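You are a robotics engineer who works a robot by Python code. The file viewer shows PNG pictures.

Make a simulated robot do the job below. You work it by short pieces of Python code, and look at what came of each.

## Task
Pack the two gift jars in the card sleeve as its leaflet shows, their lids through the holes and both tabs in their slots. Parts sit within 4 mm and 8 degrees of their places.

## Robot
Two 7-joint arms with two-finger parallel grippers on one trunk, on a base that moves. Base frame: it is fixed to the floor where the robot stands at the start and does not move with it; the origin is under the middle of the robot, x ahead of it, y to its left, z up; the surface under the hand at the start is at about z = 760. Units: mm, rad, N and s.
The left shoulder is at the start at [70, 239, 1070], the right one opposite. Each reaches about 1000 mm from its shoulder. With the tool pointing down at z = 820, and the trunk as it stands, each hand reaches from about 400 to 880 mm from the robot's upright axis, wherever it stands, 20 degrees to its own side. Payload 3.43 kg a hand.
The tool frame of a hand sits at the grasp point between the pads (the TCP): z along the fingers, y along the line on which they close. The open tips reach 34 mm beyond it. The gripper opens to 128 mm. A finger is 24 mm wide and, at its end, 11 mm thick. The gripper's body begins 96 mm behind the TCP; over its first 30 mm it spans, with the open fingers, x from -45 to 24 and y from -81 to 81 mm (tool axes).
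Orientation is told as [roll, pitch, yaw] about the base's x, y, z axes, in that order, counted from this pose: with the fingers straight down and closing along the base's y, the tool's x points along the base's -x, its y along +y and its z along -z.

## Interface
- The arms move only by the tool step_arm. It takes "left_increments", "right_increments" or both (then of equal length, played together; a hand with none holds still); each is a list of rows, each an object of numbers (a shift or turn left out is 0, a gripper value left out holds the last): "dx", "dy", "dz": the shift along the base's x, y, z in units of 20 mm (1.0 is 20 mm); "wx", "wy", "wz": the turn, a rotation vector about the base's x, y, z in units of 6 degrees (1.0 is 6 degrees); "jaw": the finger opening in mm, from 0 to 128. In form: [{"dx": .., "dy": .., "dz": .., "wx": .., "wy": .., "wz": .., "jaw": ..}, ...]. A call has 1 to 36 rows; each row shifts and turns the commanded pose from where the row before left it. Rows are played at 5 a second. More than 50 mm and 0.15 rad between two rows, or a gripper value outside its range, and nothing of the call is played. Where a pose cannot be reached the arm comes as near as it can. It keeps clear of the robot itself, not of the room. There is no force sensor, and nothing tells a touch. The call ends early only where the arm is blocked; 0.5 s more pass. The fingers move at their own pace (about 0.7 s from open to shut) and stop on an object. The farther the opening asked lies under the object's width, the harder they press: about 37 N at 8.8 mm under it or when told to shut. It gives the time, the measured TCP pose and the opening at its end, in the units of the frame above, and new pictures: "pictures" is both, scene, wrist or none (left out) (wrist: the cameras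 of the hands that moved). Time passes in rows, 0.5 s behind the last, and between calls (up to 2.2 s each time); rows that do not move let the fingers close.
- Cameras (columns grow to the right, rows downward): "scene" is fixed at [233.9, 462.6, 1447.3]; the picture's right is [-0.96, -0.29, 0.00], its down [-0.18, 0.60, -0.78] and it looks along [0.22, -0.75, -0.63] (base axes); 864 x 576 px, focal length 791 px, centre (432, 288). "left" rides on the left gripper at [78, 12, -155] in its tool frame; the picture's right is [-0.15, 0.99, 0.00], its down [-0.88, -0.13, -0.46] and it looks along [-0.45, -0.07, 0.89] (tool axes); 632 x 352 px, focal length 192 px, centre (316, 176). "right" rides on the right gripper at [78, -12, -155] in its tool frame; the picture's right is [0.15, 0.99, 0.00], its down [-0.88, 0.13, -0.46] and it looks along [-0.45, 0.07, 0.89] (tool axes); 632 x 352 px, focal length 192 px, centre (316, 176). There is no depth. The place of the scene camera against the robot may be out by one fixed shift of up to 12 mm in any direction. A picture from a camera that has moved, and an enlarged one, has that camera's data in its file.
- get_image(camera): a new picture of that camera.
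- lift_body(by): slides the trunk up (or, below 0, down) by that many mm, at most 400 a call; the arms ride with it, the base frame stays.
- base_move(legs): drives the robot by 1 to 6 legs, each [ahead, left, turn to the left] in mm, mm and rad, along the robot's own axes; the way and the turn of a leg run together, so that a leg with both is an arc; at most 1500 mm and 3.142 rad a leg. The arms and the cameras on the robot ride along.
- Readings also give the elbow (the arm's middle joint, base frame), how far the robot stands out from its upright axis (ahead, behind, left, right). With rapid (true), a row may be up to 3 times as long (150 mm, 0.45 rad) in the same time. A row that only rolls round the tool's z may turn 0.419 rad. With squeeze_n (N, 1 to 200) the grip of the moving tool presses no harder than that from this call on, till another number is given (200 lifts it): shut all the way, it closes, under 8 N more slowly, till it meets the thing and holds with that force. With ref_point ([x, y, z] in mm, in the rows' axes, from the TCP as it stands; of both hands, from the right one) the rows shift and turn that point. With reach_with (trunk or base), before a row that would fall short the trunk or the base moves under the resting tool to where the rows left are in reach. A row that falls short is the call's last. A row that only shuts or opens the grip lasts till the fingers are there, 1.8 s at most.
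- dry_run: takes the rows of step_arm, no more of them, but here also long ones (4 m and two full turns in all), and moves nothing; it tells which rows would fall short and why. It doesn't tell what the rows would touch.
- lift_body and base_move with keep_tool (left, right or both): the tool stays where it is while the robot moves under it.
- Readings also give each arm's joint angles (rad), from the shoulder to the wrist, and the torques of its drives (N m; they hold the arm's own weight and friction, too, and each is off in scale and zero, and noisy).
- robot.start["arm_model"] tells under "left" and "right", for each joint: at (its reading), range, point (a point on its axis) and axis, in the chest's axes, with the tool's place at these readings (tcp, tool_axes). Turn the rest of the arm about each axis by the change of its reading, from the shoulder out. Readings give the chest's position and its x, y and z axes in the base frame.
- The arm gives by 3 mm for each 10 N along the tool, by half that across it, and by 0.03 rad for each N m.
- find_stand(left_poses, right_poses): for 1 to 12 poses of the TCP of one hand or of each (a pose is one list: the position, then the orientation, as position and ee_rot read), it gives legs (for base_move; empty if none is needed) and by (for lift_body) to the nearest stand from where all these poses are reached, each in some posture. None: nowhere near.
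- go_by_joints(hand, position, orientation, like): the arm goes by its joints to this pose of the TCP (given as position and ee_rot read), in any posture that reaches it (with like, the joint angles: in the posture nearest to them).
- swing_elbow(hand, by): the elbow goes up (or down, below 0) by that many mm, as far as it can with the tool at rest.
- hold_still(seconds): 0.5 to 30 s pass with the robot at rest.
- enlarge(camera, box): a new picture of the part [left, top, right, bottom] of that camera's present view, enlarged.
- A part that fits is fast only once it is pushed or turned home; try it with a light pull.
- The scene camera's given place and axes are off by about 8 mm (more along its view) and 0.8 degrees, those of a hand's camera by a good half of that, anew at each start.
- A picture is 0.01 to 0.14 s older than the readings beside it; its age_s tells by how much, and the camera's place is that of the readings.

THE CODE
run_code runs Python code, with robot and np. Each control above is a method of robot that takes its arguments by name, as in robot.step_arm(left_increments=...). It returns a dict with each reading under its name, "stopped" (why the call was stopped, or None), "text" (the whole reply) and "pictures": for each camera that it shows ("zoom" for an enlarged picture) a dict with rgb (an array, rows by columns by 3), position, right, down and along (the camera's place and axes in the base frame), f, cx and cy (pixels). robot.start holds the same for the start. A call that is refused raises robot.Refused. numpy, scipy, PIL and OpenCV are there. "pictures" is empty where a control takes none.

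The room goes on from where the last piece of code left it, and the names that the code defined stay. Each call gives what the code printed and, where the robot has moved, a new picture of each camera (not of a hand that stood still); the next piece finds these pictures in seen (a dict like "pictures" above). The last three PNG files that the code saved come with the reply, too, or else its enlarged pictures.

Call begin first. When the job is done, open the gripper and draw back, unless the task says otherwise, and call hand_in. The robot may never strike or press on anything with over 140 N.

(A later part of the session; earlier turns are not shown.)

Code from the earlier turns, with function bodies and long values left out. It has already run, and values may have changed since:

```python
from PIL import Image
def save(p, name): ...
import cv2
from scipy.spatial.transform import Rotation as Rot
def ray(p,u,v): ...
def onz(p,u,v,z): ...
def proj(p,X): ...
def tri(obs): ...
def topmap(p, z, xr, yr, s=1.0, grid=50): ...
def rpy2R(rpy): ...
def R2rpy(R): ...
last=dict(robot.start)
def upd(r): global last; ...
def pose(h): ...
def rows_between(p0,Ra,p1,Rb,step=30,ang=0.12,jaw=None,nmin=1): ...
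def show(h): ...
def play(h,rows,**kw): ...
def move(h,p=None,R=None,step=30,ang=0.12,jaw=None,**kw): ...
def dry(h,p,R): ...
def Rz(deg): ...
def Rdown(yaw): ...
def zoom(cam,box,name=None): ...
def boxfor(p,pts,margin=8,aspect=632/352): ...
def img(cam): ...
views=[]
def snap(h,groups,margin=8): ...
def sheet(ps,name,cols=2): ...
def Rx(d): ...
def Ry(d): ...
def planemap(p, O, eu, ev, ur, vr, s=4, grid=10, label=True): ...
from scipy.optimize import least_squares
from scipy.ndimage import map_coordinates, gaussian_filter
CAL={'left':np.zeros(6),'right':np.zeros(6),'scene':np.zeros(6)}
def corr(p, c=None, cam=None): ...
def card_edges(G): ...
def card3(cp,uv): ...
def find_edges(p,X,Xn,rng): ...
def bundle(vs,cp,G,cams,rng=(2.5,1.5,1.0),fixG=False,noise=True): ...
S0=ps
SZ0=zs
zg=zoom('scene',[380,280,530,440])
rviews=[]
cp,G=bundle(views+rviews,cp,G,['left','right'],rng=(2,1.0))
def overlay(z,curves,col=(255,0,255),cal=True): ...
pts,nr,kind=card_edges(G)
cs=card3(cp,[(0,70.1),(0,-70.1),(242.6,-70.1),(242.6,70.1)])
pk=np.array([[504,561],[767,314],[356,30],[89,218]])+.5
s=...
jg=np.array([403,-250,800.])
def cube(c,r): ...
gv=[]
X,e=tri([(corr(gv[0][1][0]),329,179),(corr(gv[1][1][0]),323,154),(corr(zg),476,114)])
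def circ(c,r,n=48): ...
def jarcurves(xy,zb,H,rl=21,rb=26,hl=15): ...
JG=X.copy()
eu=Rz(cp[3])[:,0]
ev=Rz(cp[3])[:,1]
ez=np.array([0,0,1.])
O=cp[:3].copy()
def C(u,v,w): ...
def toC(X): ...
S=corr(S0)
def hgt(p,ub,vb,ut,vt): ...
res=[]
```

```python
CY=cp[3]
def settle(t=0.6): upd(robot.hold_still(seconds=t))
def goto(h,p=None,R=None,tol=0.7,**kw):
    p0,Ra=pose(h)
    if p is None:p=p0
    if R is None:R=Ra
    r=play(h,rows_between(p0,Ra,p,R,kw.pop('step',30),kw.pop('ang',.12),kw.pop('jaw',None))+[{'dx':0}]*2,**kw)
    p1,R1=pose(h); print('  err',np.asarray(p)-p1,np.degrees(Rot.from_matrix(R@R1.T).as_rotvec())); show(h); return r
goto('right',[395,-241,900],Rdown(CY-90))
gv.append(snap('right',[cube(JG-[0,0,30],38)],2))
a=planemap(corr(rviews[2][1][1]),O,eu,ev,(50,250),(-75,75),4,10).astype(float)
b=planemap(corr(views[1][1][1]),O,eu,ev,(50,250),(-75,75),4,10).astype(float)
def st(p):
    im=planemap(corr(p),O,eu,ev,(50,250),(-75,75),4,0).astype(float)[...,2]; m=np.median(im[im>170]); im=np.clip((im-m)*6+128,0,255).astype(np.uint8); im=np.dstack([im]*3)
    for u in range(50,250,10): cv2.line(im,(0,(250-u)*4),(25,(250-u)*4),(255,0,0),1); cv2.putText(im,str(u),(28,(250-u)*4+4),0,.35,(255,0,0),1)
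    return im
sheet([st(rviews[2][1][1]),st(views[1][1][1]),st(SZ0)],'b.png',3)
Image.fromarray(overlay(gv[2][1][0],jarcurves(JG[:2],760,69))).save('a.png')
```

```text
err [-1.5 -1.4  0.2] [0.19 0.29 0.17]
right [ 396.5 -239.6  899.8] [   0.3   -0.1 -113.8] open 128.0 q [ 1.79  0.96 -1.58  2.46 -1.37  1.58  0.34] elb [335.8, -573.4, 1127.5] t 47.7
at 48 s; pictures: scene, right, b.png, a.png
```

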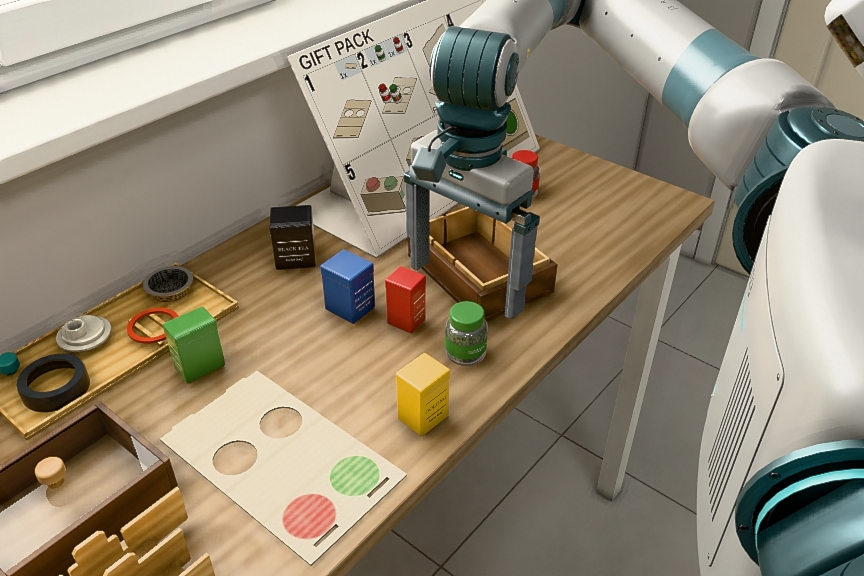

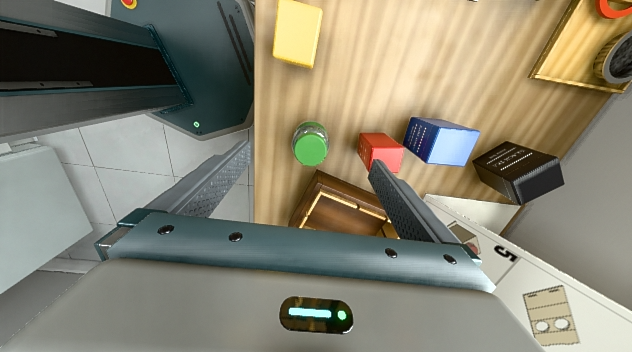

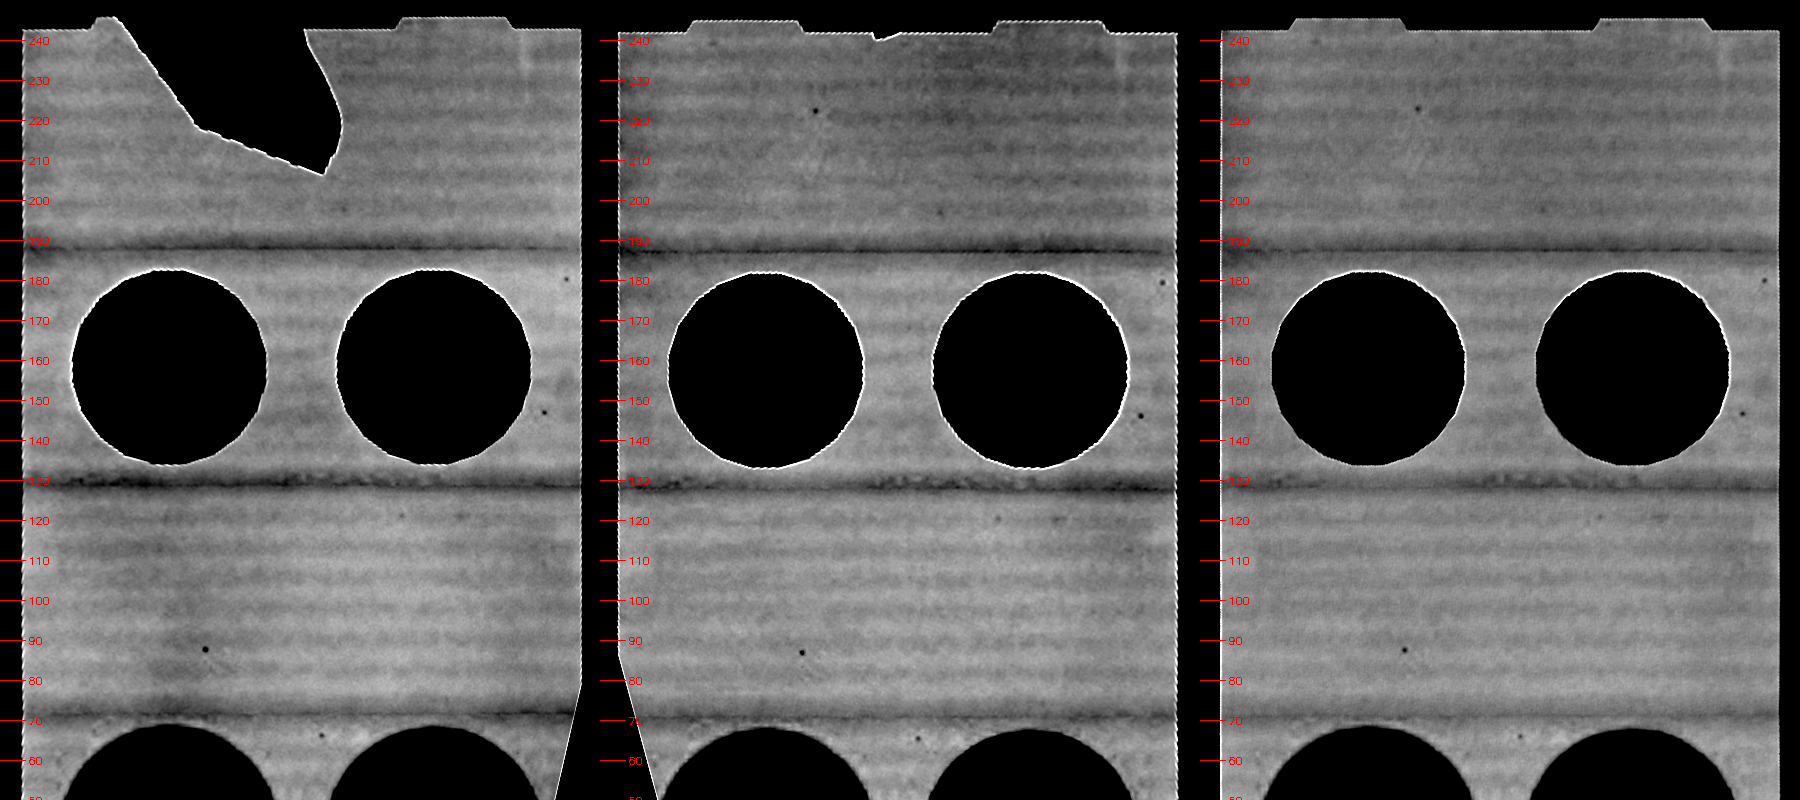

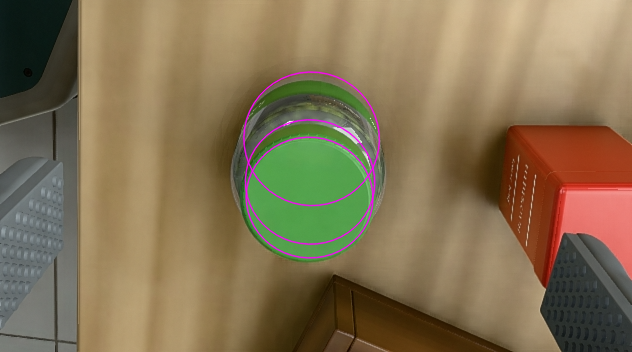

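```python
JG=np.array([394.2,-241.6,829])
goto('right',[JG[0],JG[1],875],Rdown(CY-90),jaw=76)
goto('right',[JG[0],JG[1],840],Rdown(CY-90),step=15)
goto('right',[JG[0],JG[1],808],Rdown(CY-90),step=12)
p,zz=snap('right',[cube(JG-[0,0,30],40)],2)
Image.fromarray(overlay(zz[0],jarcurves(JG[:2],760,69))).save('a.png')
z=zoom('scene',[400,260,540,390],'b.png')
```

```text
err [-1.9 -2.   0.9] [ 0.19 -0.27  0.11]
right [ 396.1 -239.6  874.1] [  -0.2   -0.3 -113.7] open 75.8 q [ 1.74  0.96 -1.61  2.47 -1.43  1.56  0.34] elb [337.2, -576.0, 1112.2] t 49.0
  err [-0.1  2.7 -0.8] [-0.46 -0.05  0.16]
right [ 394.3 -244.3  840.8] [  -0.2    0.4 -113.8] open 75.8 q [ 1.66  0.98 -1.64  2.48 -1.54  1.53  0.34] elb [335.6, -579.6, 1090.0] t 50.1
  err [ 0.7 -2.1  0.6] [ 0.2   0.04 -0.35]
right [ 393.5 -239.5  807.4] [   0.1   -0.2 -113.3] open 75.8 q [ 1.61  0.96 -1.7   2.48 -1.64  1.5   0.35] elb [339.2, -575.3, 1070.1] t 51.2
at 51 s; pictures: scene, right, a.png, b.png
```

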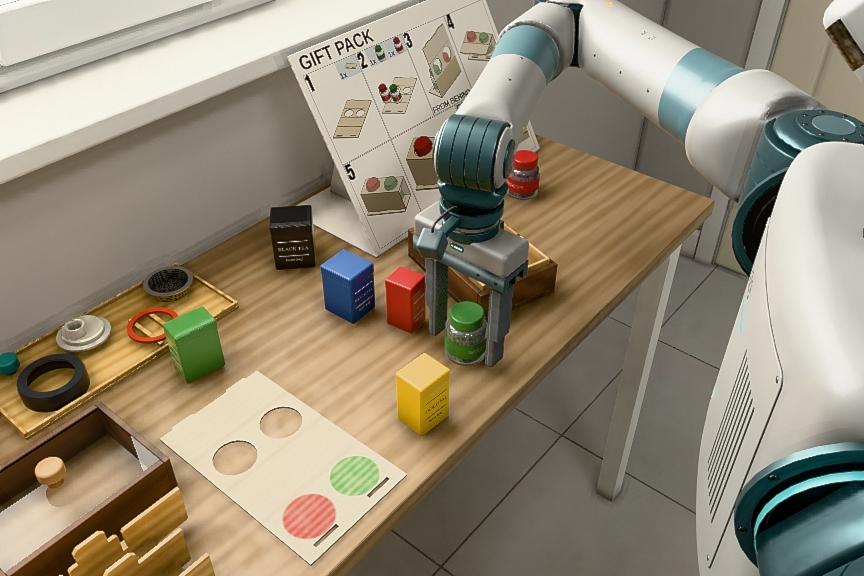

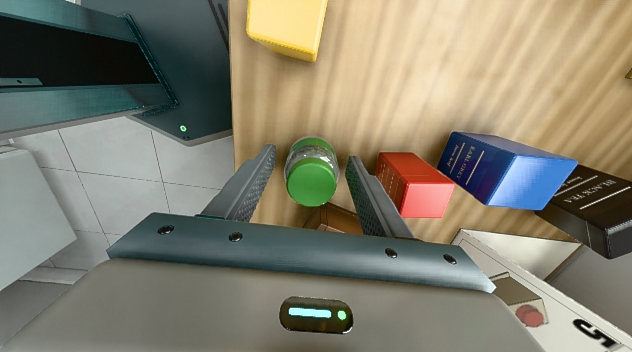

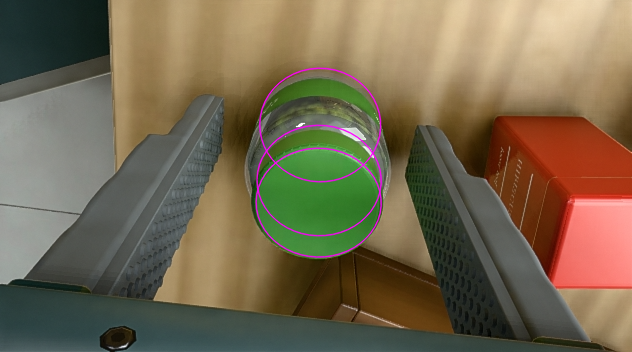

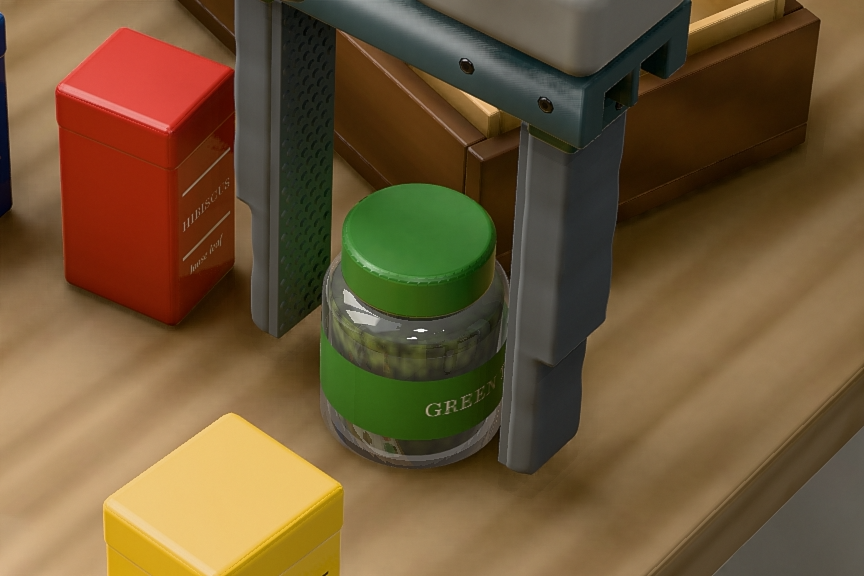

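```python
CMD={h:list(pose(h)) for h in ('left','right')}
CMD['right'][0]=CMD['right'][0]+[0.2,-1.0,0.2]
def rowsto(h,wps,step=30,ang=.12,jaw=None):
    rows=[]; p0,Ra=CMD[h]
    for p,R in wps:
        if p is None:p=p0
        if R is None:R=Ra
        p=np.asarray(p,float); rows+=rows_between(p0,Ra,p,R,step,ang,jaw); p0,Ra=p,R
    return rows,(p0,Ra)
def report(h):
    p,R=CMD[h]; p1,R1=pose(h)
    print(h,'at',p1,'card',toC(p1),'meas-cmd(card)',toC(p1)-toC(p),'rot',np.degrees(Rot.from_matrix(R1@R.T).as_rotvec()),'jaw',last[h+'_opening'],'q',np.round(last[h+'_joint angles'],2))
def path(h,wps,step=30,ang=.12,jaw=None,wait=2,quiet=False,**kw):
    rows,end=rowsto(h,wps,step,ang,jaw)
    r=play(h,rows+[{'dx':0}]*wait,**kw)
    if r['stopped']: print(r['text']); CMD[h]=list(pose(h))
    else: CMD[h]=list(end)
    if not quiet: report(h)
    return r
def go(h,p=None,R=None,**kw): return path(h,[(p,R)],**kw)
def jaw(h,w,n=3,**kw):
    r=upd(robot.step_arm(**{h+'_increments':[{'jaw':float(w)}]*n},**kw)); report(h); return r
def drypath(h,wps):
    p0,Ra=CMD[h]; rows,_=rowsto(h,wps,400,1.0)
    r=robot.dry_run(**{h+'_increments':rows[:36]}); print(len(rows),r['text']); return 'every row' in r['text']
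go('right',[JG[0],JG[1],806],Rdown(CY-90))
jaw('right',0,n=6,squeeze_n=20)
graspG=pose('right')
go('right',[JG[0],JG[1],830],step=8)
go('right',[JG[0],JG[1],905],step=20)
p,zz=snap('right',[cube(pose('right')[0],40)],2); save(zz[0],'a.png')
```

```text
right at [ 393.6 -242.1  807.1] card [  69.03 -260.39   43.8 ] meas-cmd(card) [-0.35 -0.7   1.1 ] rot [-0.2  -0.04 -0.11] jaw 75.8 q [ 1.6   0.97 -1.7   2.48 -1.64  1.5   0.36]
right at [ 394.  -241.7  807.4] card [  69.24 -259.87   44.1 ] meas-cmd(card) [-0.14 -0.17  1.4 ] rot [-0.14 -0.19 -0.11] jaw 51.1 q [ 1.6   0.97 -1.7   2.48 -1.64  1.5   0.36]
right at [ 393.7 -243.3  831.7] card [  69.61 -261.45   68.4 ] meas-cmd(card) [ 0.22 -1.76  1.7 ] rot [-0.25 -0.14 -0.11] jaw 51.1 q [ 1.65  0.98 -1.66  2.48 -1.57  1.52  0.35]
right at [ 394.3 -242.5  905.7] card [  69.84 -260.48  142.4 ] meas-cmd(card) [ 0.45 -0.78  0.7 ] rot [-0.2  -0.04 -0.11] jaw 51.1 q [ 1.8   0.97 -1.57  2.46 -1.34  1.59  0.34]
at 57 s; pictures: scene, right, a.png
```

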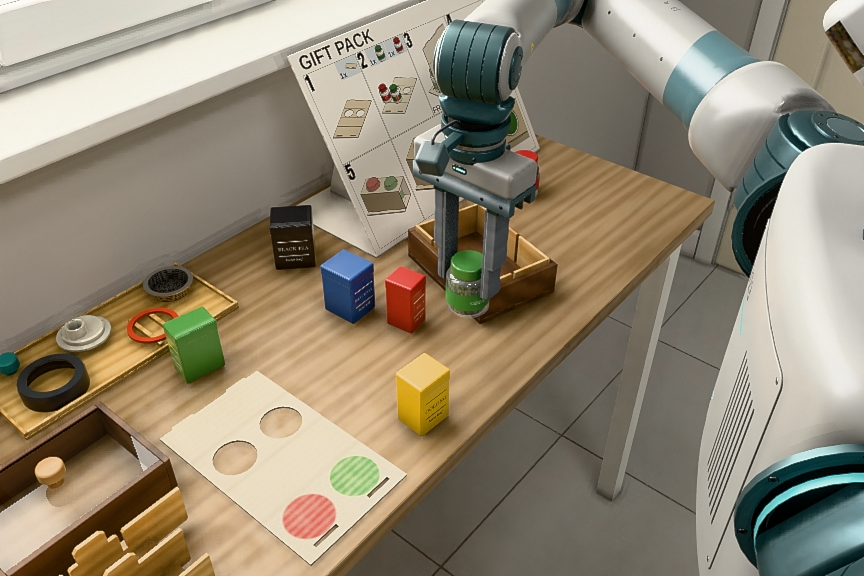

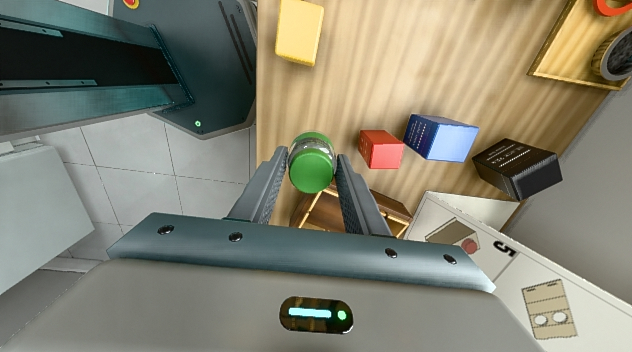

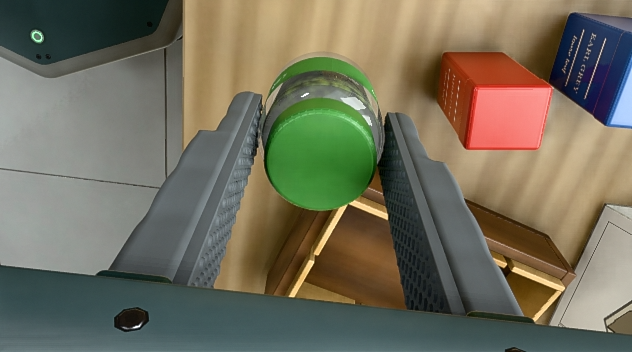

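```python
CMD['right'][0]=CMD['right'][0]+0.1*eu-0.8*ev+[0,0,1.1]
def at(u,v,z): p=C(u,v,0); p[2]=z; return p
go('right',at(41.3,-33,906),step=25)
go('right',at(41.3,-33,816),step=18,wait=3)
p,zz=snap('right',[cube(pose('right')[0]-[0,0,20],50)],2)
tcp=pose('right')[0]
cur=jarcurves(tcp[:2],tcp[2]-47.4,69)+[circ(C(41.3,-33,0),27.2),circ(C(41.3,33,0),27.2),card3(cp,[(0,70),(0,-70),(242.5,-70),(242.5,70),(0,70)])]
Image.fromarray(overlay(zz[0],cur)).save('a.png')
z=zoom('scene',[270,390,420,540]); z['hand']='scene'; Image.fromarray(overlay(z,cur)).save('b.png')
```

```text
right at [458.1 -21.8 904.3] card [ 39.85 -32.71 141.  ] meas-cmd(card) [-1.45  0.29 -1.7 ] rot [-0.14 -0.19 -0.11] jaw 51.1 q [ 1.78  0.36 -1.58  2.09 -1.38  1.53  0.56]
right at [458.8 -20.8 825.8] card [ 40.09 -31.51  62.5 ] meas-cmd(card) [-1.21  1.49  9.8 ] rot [ 0.02 -0.38 -0.05] jaw 51.4 q [ 1.66  0.35 -1.68  2.11 -1.55  1.46  0.59]
at 61 s; pictures: scene, right, a.png, b.png
```

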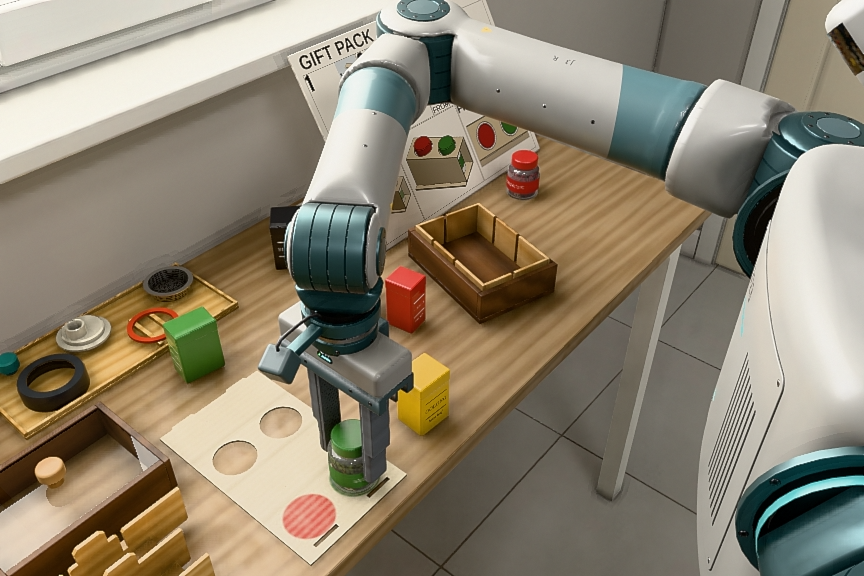

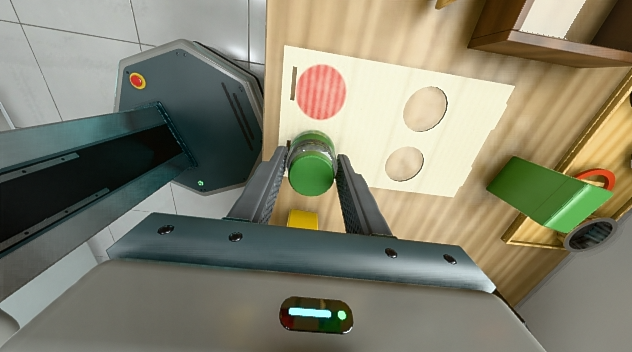

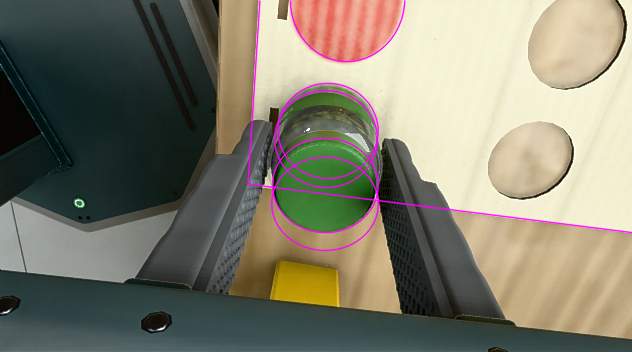

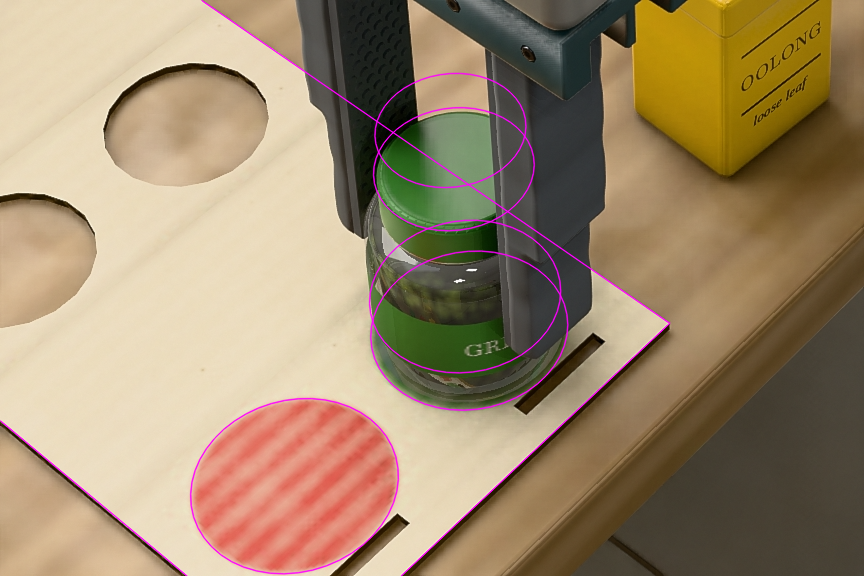

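```python
print(last['text'])
settle(1.0); print(last['text']); report('right')
p,zz=snap('right',[cube(pose('right')[0]-[0,0,20],50)],2)
tcp=pose('right')[0]
cur=jarcurves(tcp[:2],tcp[2]-47.4,69)+[circ(C(41.3,-33,0),27.2),circ(C(41.3,33,0),27.2),card3(cp,[(0,70),(0,-70),(242.5,-70),(242.5,70),(0,70)])]
Image.fromarray(overlay(zz[0],cur)).save('a.png')
z=zoom('scene',[270,390,420,540]); z['hand']='scene'; Image.fromarray(overlay(z,cur)).save('b.png')
```

```text
clock: 61.4
left_position: [428.8, 403.9, 1001.2]
left_ee_rot: [-0.003, -0.001, -0.173]
left_opening: 128.0
left_joint angles: [2.059, 1.276, -1.611, 2.15, 1.932, -1.841, 0.749]
left_joint torques: [14.63, -7.08, 6.4, -2.53, -0.16, 0.09, 0.18]
left_elbow: [205.5, 639.5, 1137.9]
right_position: [458.8, -20.8, 825.8]
right_ee_rot: [0.006, 0.003, -1.984]
right_opening: 51.4
right_joint angles: [1.66, 0.354, -1.681, 2.108, -1.548, 1.461, 0.592]
right_joint torques: [14.13, 0.19, 1.24, 1.33, -0.02, -0.44, -0.09]
right_elbow: [482.9, -357.7, 1097.3]
right joints allow a turn about the tool's z of: [2.443, -3.491]
trunk travel left (down, up): [-549.0, 391.0]
robot x, y, heading: [2.5, 1.2, 0.003]
stands out: [547.0, 299.0, 716.0, 421.0]
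chest position: [2.6, 2.5, 1064.2]
chest axes: [[1.0, 0.0, -0.0018], [0.0, 1.0, -0.0015], [0.0018, 0.0015, 1.0]]
clock: 62.4
left_position: [428.9, 403.8, 1001.7]
left_ee_rot: [-0.003, -0.001, -0.173]
left_opening: 128.0
left_joint angles: [2.059, 1.276, -1.609, 2.15, 1.932, -1.843, 0.75]
left_joint torques: [14.55, -6.03, 5.5, -1.97, -0.41, 0.11, 0.11]
left_elbow: [205.5, 639.5, 1137.9]
right_position: [458.8, -21.3, 823.7]
right_ee_rot: [0.005, 0.007, -1.982]
right_opening: 51.3
right_joint angles: [1.66, 0.356, -1.681, 2.11, -1.55, 1.457, 0.592]
right_joint torques: [15.11, -0.17, 1.86, 1.02, 0.08, -0.25, -0.13]
right_elbow: [480.7, -358.1, 1097.8]
trunk travel left (down, up): [-545.0, 395.0]
robot x, y, heading: [2.5, 1.2, 0.003]
stands out: [547.0, 299.0, 715.0, 422.0]
chest position: [2.7, 2.5, 1064.1]
chest axes: [[1.0, 0.0, -0.0019], [0.0, 1.0, -0.0014], [0.0019, 0.0014, 1.0]]
right at [458.8 -21.3 823.7] card [ 40.29 -31.97  60.4 ] meas-cmd(card) [-1.01  1.03  7.7 ] rot [ 0.25 -0.42  0.06] jaw 51.3 q [ 1.66  0.36 -1.68  2.11 -1.55  1.46  0.59]
at 62 s; pictures: scene, a.png, b.png
```

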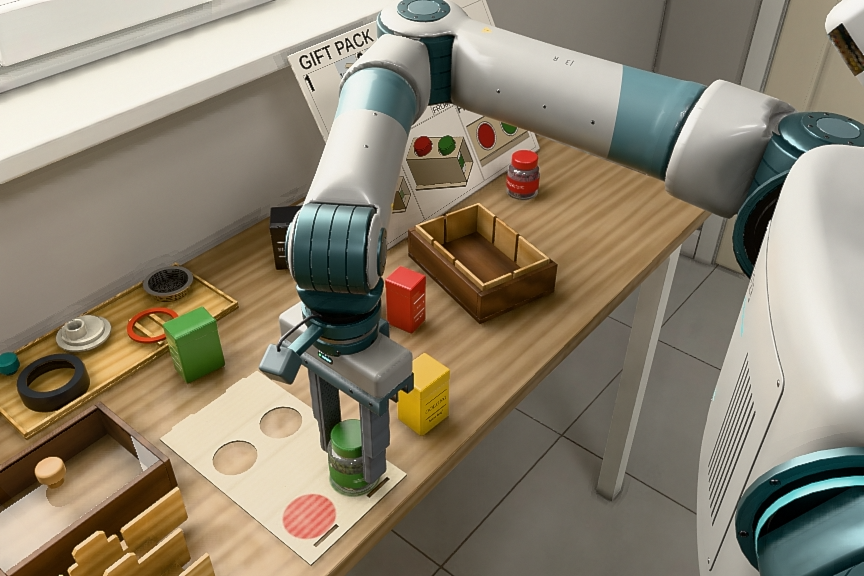

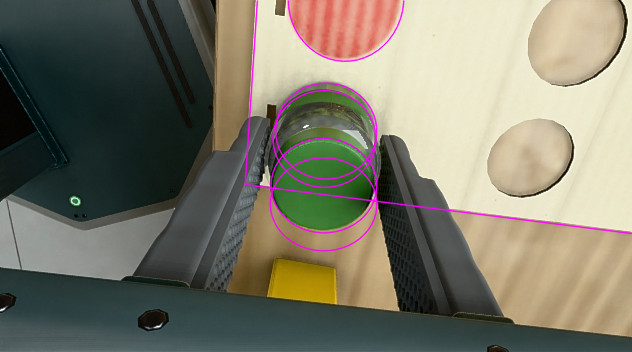

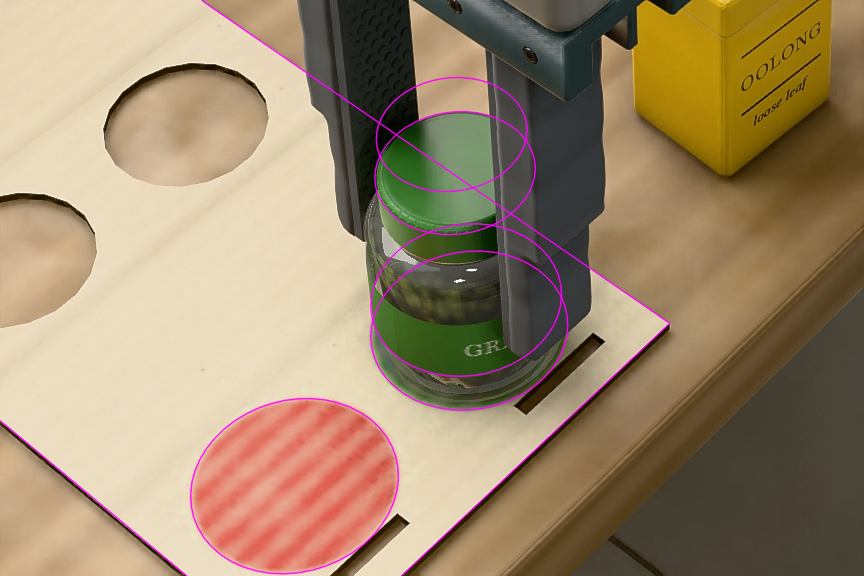

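```python
go('right',at(41.3,-33,823.5),step=4,wait=3)
p,zz=snap('right',[cube(pose('right')[0]-[0,0,25],45)],2)
cardline=card3(cp,[(0,70),(0,-70),(242.5,-70),(242.5,70),(0,70)])
cur=jarcurves(C(41.3,-33,0)[:2],763.3,69)+[circ(C(41.3,33,0),27.2),cardline]
z=zoom('scene',[290,405,410,505]); z['hand']='scene'
sheet([overlay(zz[0],cur),zz[0]],'a.png'); sheet([overlay(z,cur),z],'b.png')
```

```text
right at [458.5 -21.6 823.8] card [ 40.14 -32.36  60.5 ] meas-cmd(card) [-1.16  0.64  0.3 ] rot [ 0.12 -0.43  0.06] jaw 51.3 q [ 1.66  0.36 -1.68  2.12 -1.55  1.46  0.6 ]
at 64 s; pictures: scene, a.png, b.png
```

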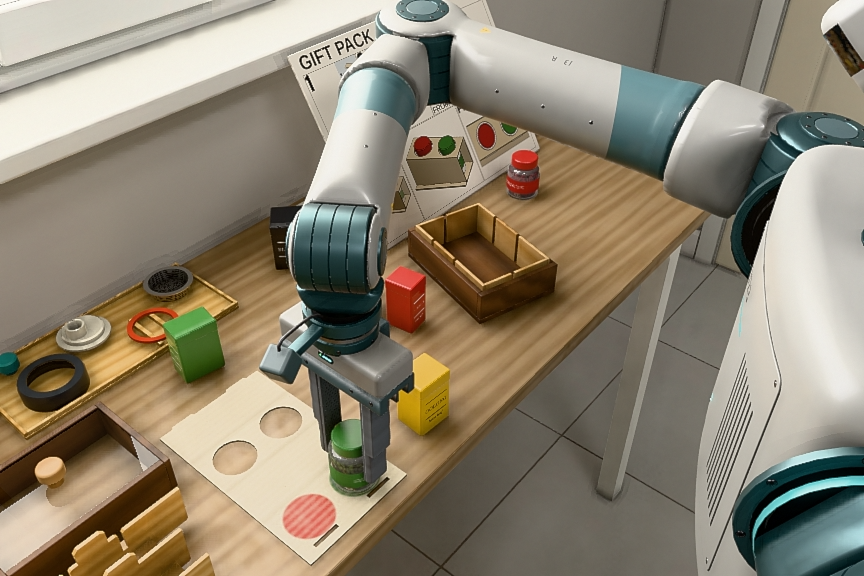

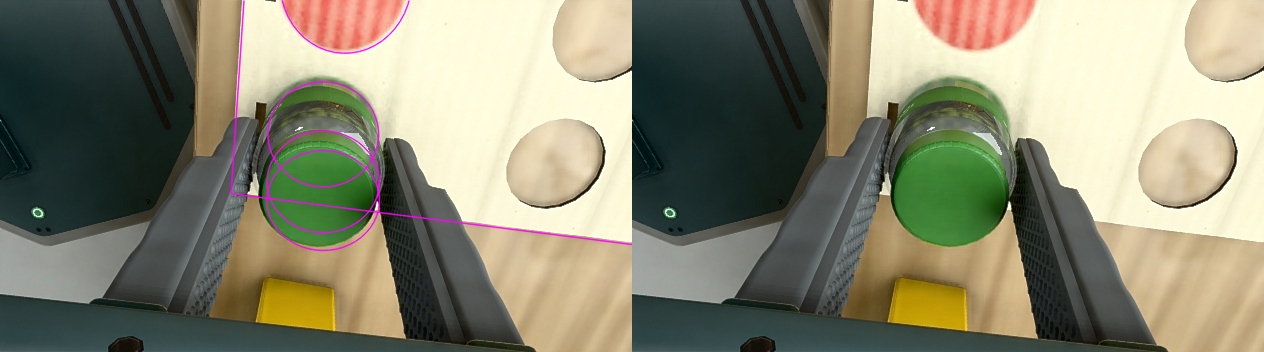

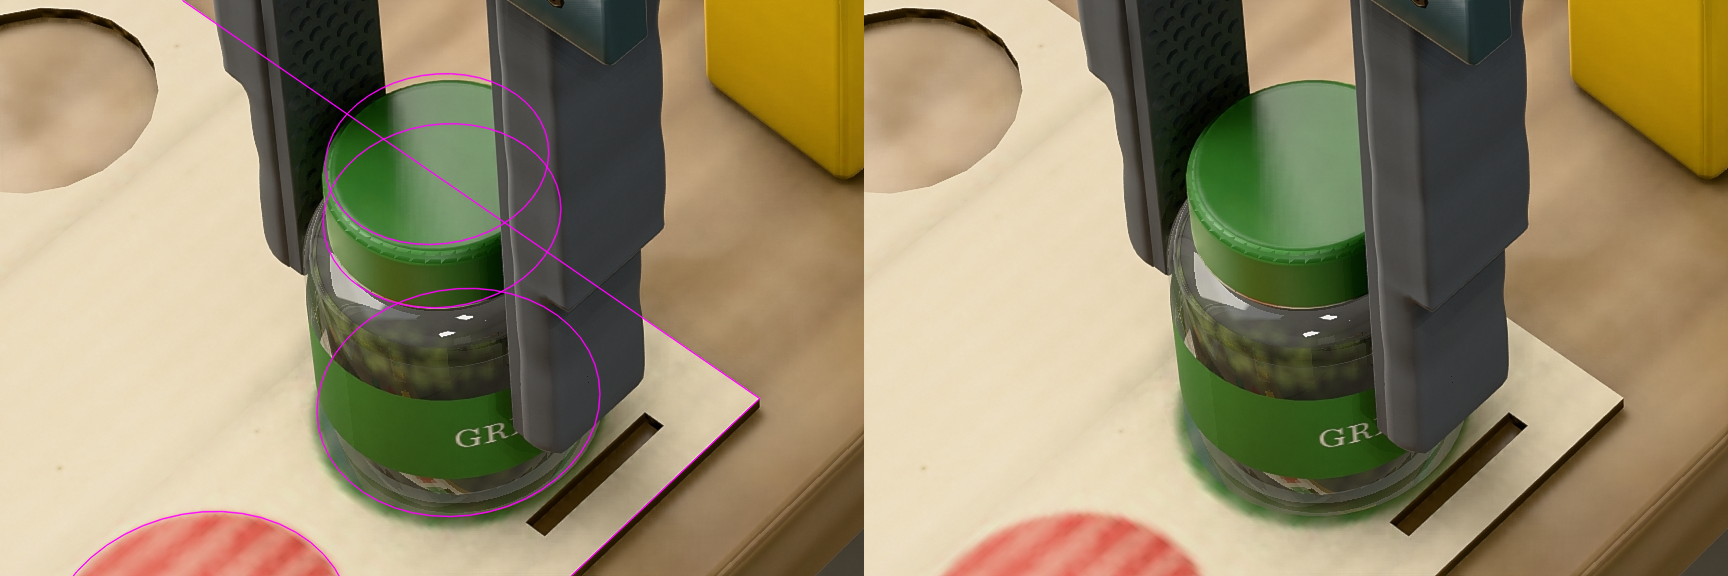

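```python
path('right',[(at(41.3,-33,826.5),None),(at(42.7,-33.4,826.5),None),(at(42.7,-33.4,823.0),None)],step=1.5,wait=3)
jaw('right',72,n=4)
go('right',at(42.7,-33.4,880),step=15,wait=3)
p,zz=snap('right',[cube(C(41.3,-33,35),42)],2)
cur=jarcurves(C(41.3,-33,0)[:2],763.3,68)+[circ(C(41.3,33,0),27.2),cardline]
z=zoom('scene',[290,405,410,505]); z['hand']='scene'
sheet([overlay(zz[0],cur),zz[0]],'a.png'); sheet([overlay(z,cur),z],'b.png')
```

```text
right at [459.3 -21.4 824.9] card [ 40.79 -31.86  61.6 ] meas-cmd(card) [-1.91  1.54  1.9 ] rot [ 0.17 -0.32  0.06] jaw 51.3 q [ 1.66  0.36 -1.68  2.11 -1.55  1.46  0.59]
right at [461.1 -22.6 822.8] card [ 42.92 -32.24  59.5 ] meas-cmd(card) [ 0.22  1.16 -0.2 ] rot [ 0.16 -0.2  -0.11] jaw 72.0 q [ 1.66  0.36 -1.68  2.11 -1.55  1.46  0.59]
right at [460.8 -24.1 880.1] card [ 43.24 -33.73 116.8 ] meas-cmd(card) [ 0.54 -0.33  0.1 ] rot [ 0.22 -0.22 -0.05] jaw 72.0 q [ 1.74  0.37 -1.6   2.1  -1.43  1.51  0.57]
at 68 s; pictures: scene, right, a.png, b.png
```

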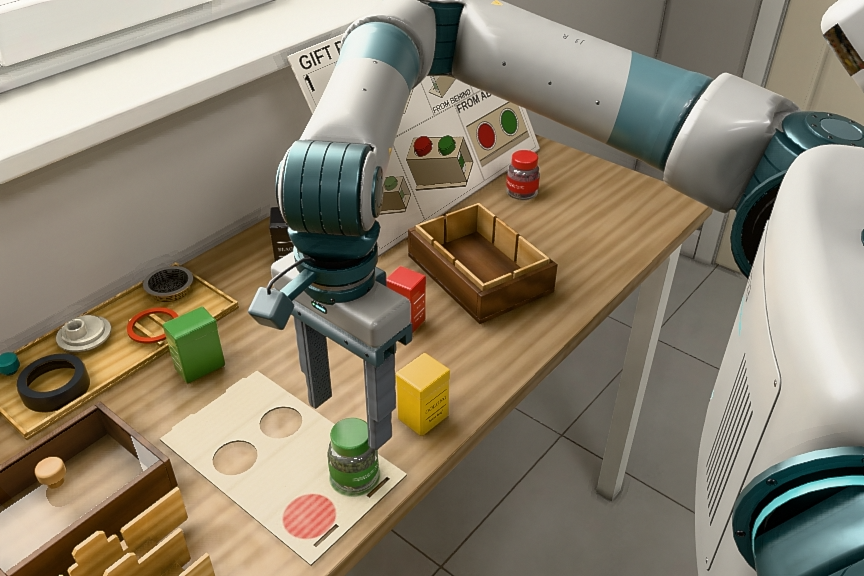

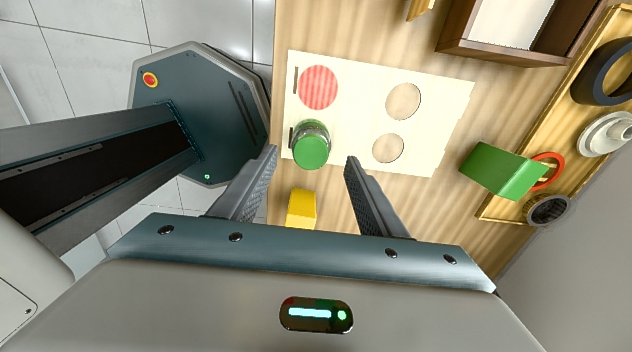

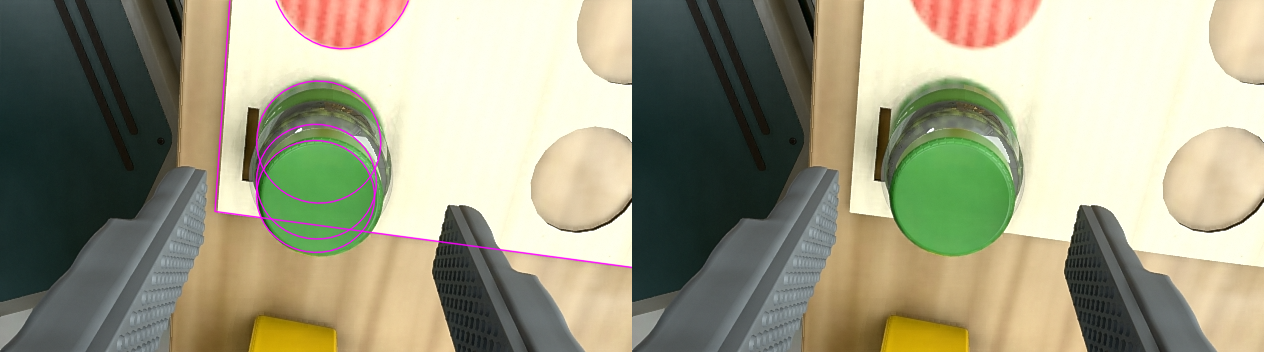

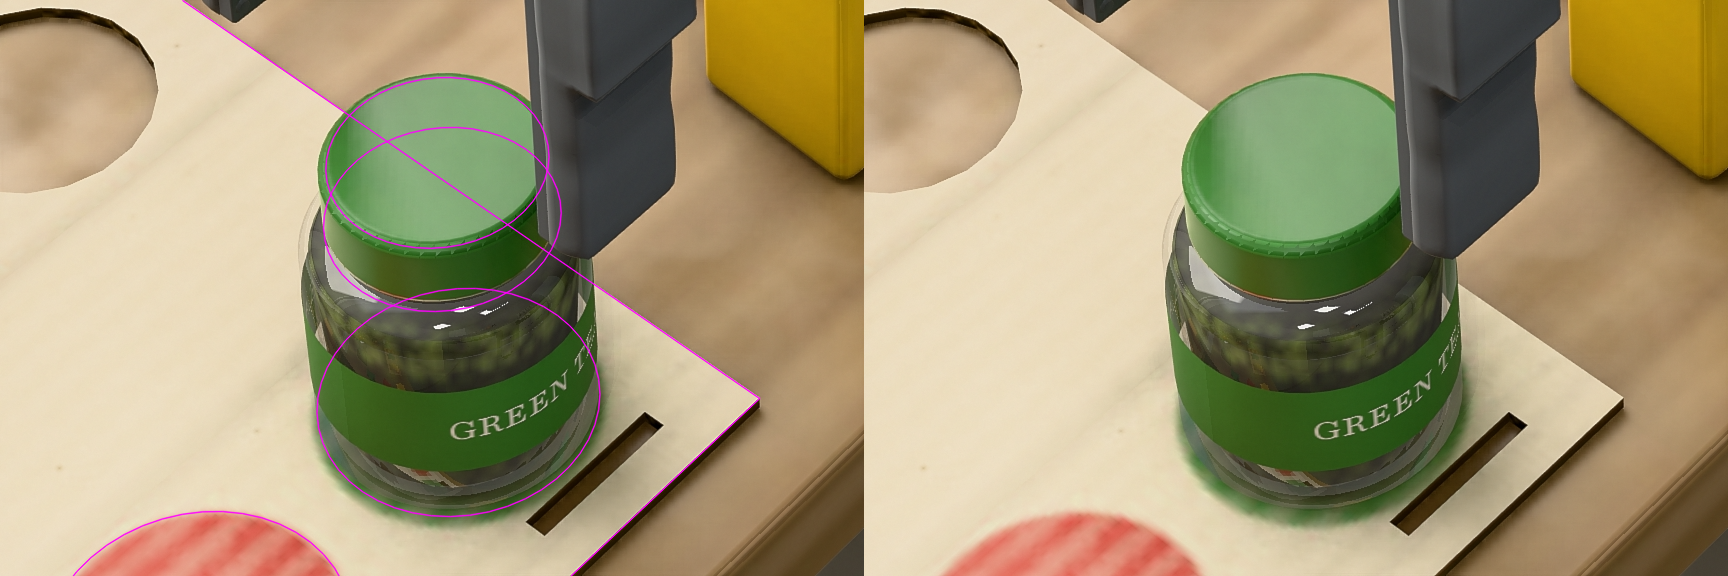

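```python
zr=zoom('scene',[490,140,560,210]); zr['hand']='scene'
jr=onz(corr(S0),524,158,828); print(jr,toC(jr))
wps=[(at(42,-34,930),None),(at(130,-330,930),Rdown(CY)),(at(170,-560,930),None)]
rv=[]
if drypath('right',wps):
    path('right',wps,wait=4)
    rv.append(snap('right',[cube(jr-[0,0,30],45)],2))
    go('right',at(200,-670,915),wait=4)
    rv.append(snap('right',[cube(jr-[0,0,30],45)],2))
    sheet([v[1][0] for v in rv]+[zr],'a.png')
```

```text
[ 399.2  -630.37  828.  ] [ 229.76 -613.88   64.7 ]
4 every row is in reach
right at [ 365.9 -557.3  925.6] card [ 169.97 -560.28  162.3 ] meas-cmd(card) [-0.03 -0.28 -4.4 ] rot [0.12 0.13 0.02] jaw 72.0 q [ 1.59  1.67 -1.28  2.1  -1.41  1.84 -2.28]
right at [ 351.5 -668.2  914.9] card [ 201.21 -667.65  151.6 ] meas-cmd(card) [ 1.21  2.35 -0.1 ] rot [0.17 0.11 0.02] jaw 72.0 q [ 1.52  1.77 -1.29  1.85 -1.49  1.79 -2.64]
at 76 s; pictures: scene, right, a.png
```

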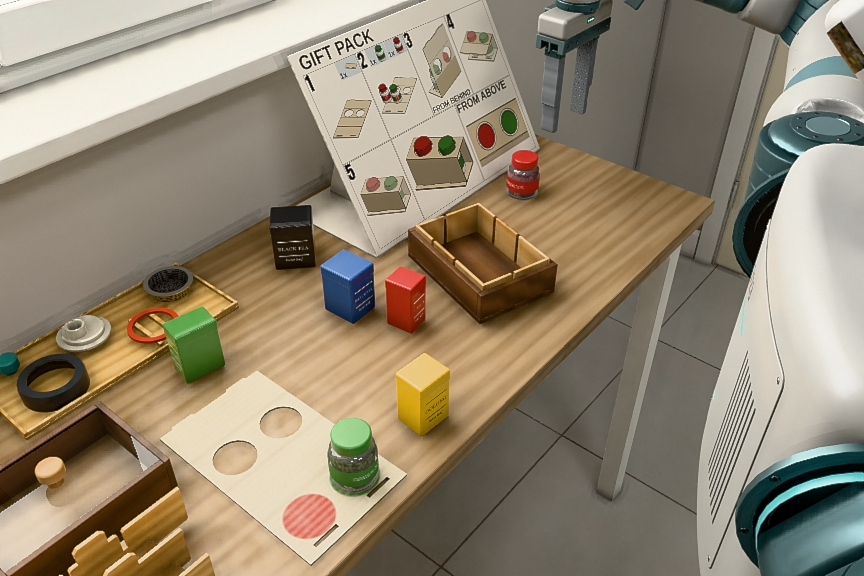

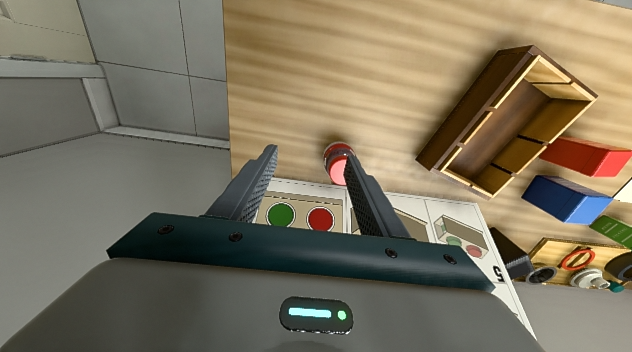

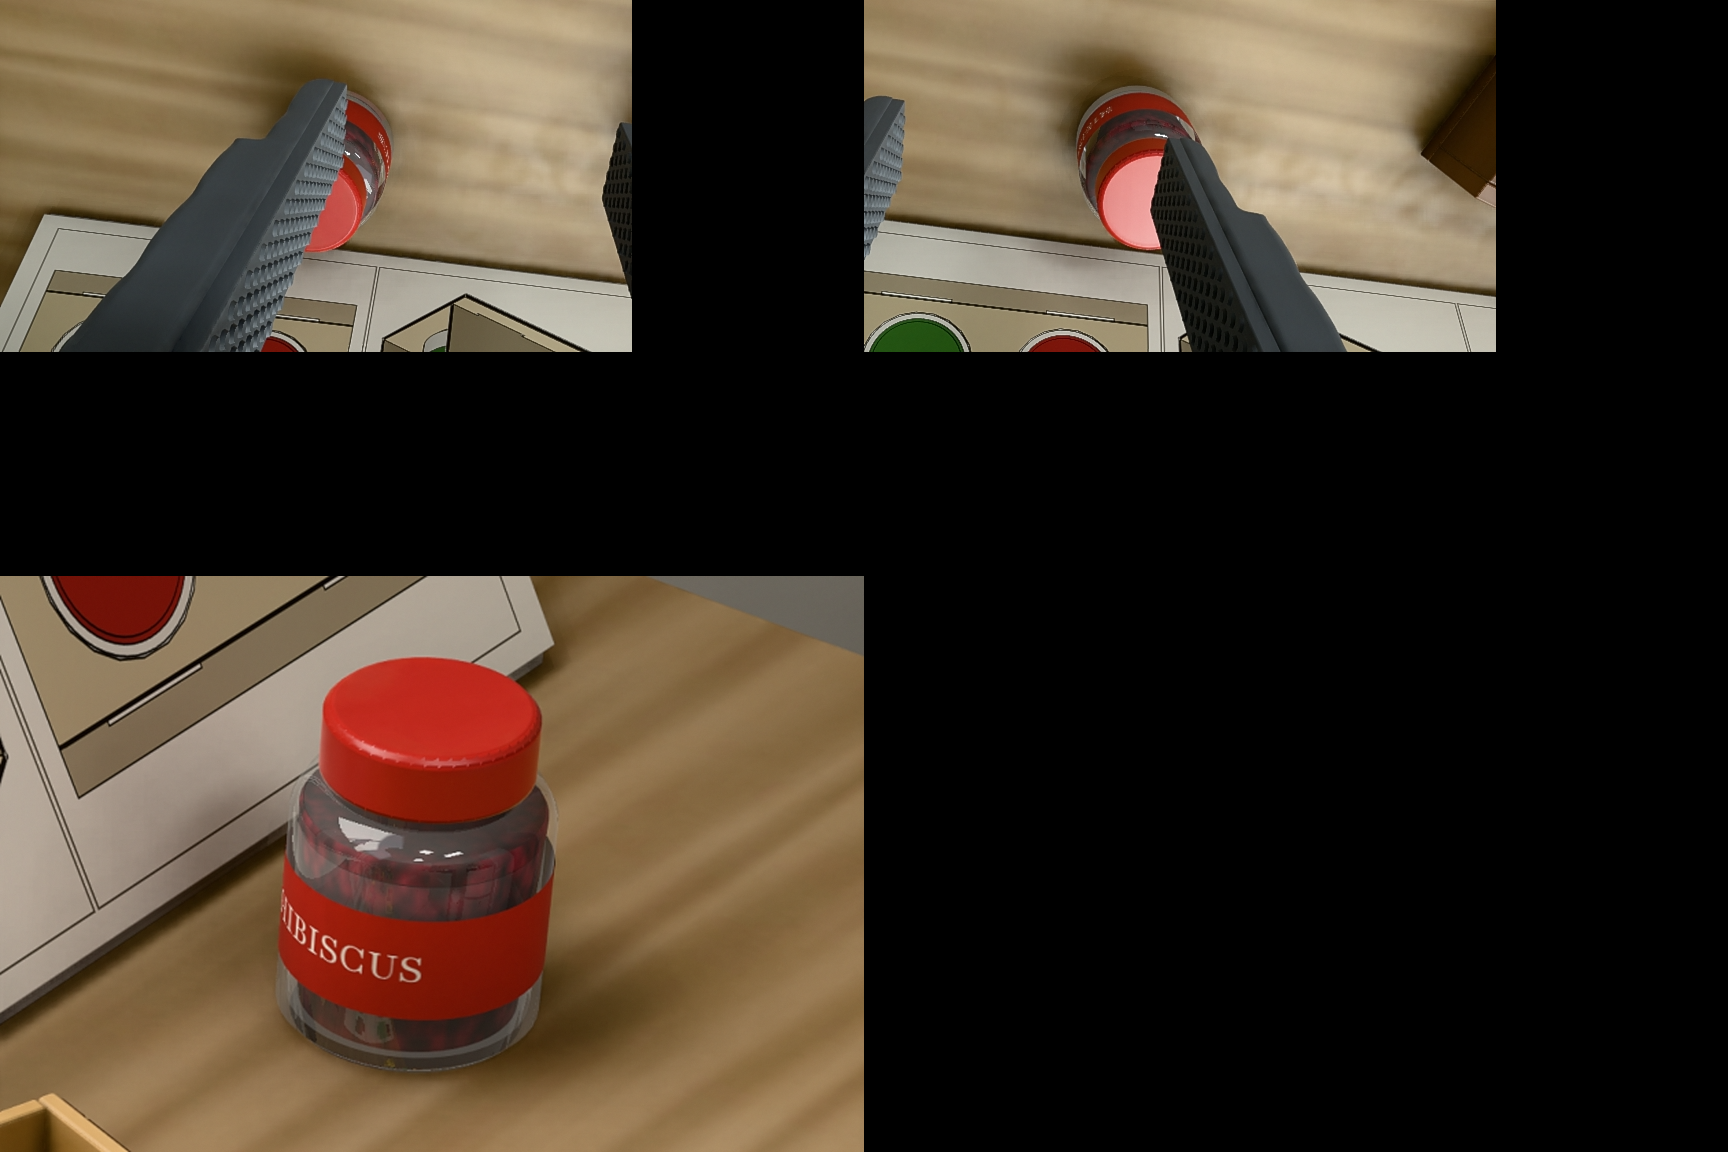

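```python
go('right',at(228,-617,890),wait=5)
p,zz=snap('right',[cube(jr-[0,0,30],42)],2)
def lidfit(z,col,c0,ztop):
    # silhouette of the far half of the lid's top rim (radius 21 at 1.5 below the top)
    q=corr(z); im=z['rgb'].astype(float); c=np.array(c0[:2],float)
    ch=(im[...,0]-im[...,1]) if col=='r' else (im[...,1]-im[...,0]); ch=gaussian_filter(ch,.8)
    for it in range(3):
        d=c-q['position'][:2]; a0=np.arctan2(d[1],d[0]); pts=[]
        for a in a0+np.linspace(-1.5,1.5,31):
            rr=np.arange(15,27,.1); X=np.c_[c[0]+rr*np.cos(a),c[1]+rr*np.sin(a),np.full(len(rr),ztop-1.2)]
            uv=proj(q,X); pr=map_coordinates(ch,[uv[:,1]-.5,uv[:,0]-.5],order=1); j=np.argmin(np.gradient(pr)); pts.append(X[j,:2])
        pts=np.array(pts); s=least_squares(lambda x:np.r_[np.linalg.norm(pts-x[:2],axis=1)-x[2],(x[2]-20.9)*2],[*c,21],loss='soft_l1',f_scale=.3); c=s.x[:2]
    return c,s.x[2],np.median(abs(s.fun))
c,r_,e_=lidfit(zz[0],'r',jr,828.5); print(c,r_,e_,toC([*c,0]))
JR=c
sheet([overlay(zz[0],jarcurves(c,760,68.5)),zz[0]],'a.png')
```

```text
right at [ 398.6 -631.   889.1] card [ 229.46 -614.7   125.8 ] meas-cmd(card) [ 1.46  2.3  -0.9 ] rot [0.17 0.11 0.02] jaw 72.0 q [ 1.47  1.66 -1.31  1.87 -1.51  1.72 -2.52]
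[ 399.18 -635.71] 20.788266336518806 0.0697050039155247 [ 231.88 -618.78 -763.3 ]
at 78 s; pictures: scene, right, a.png
```

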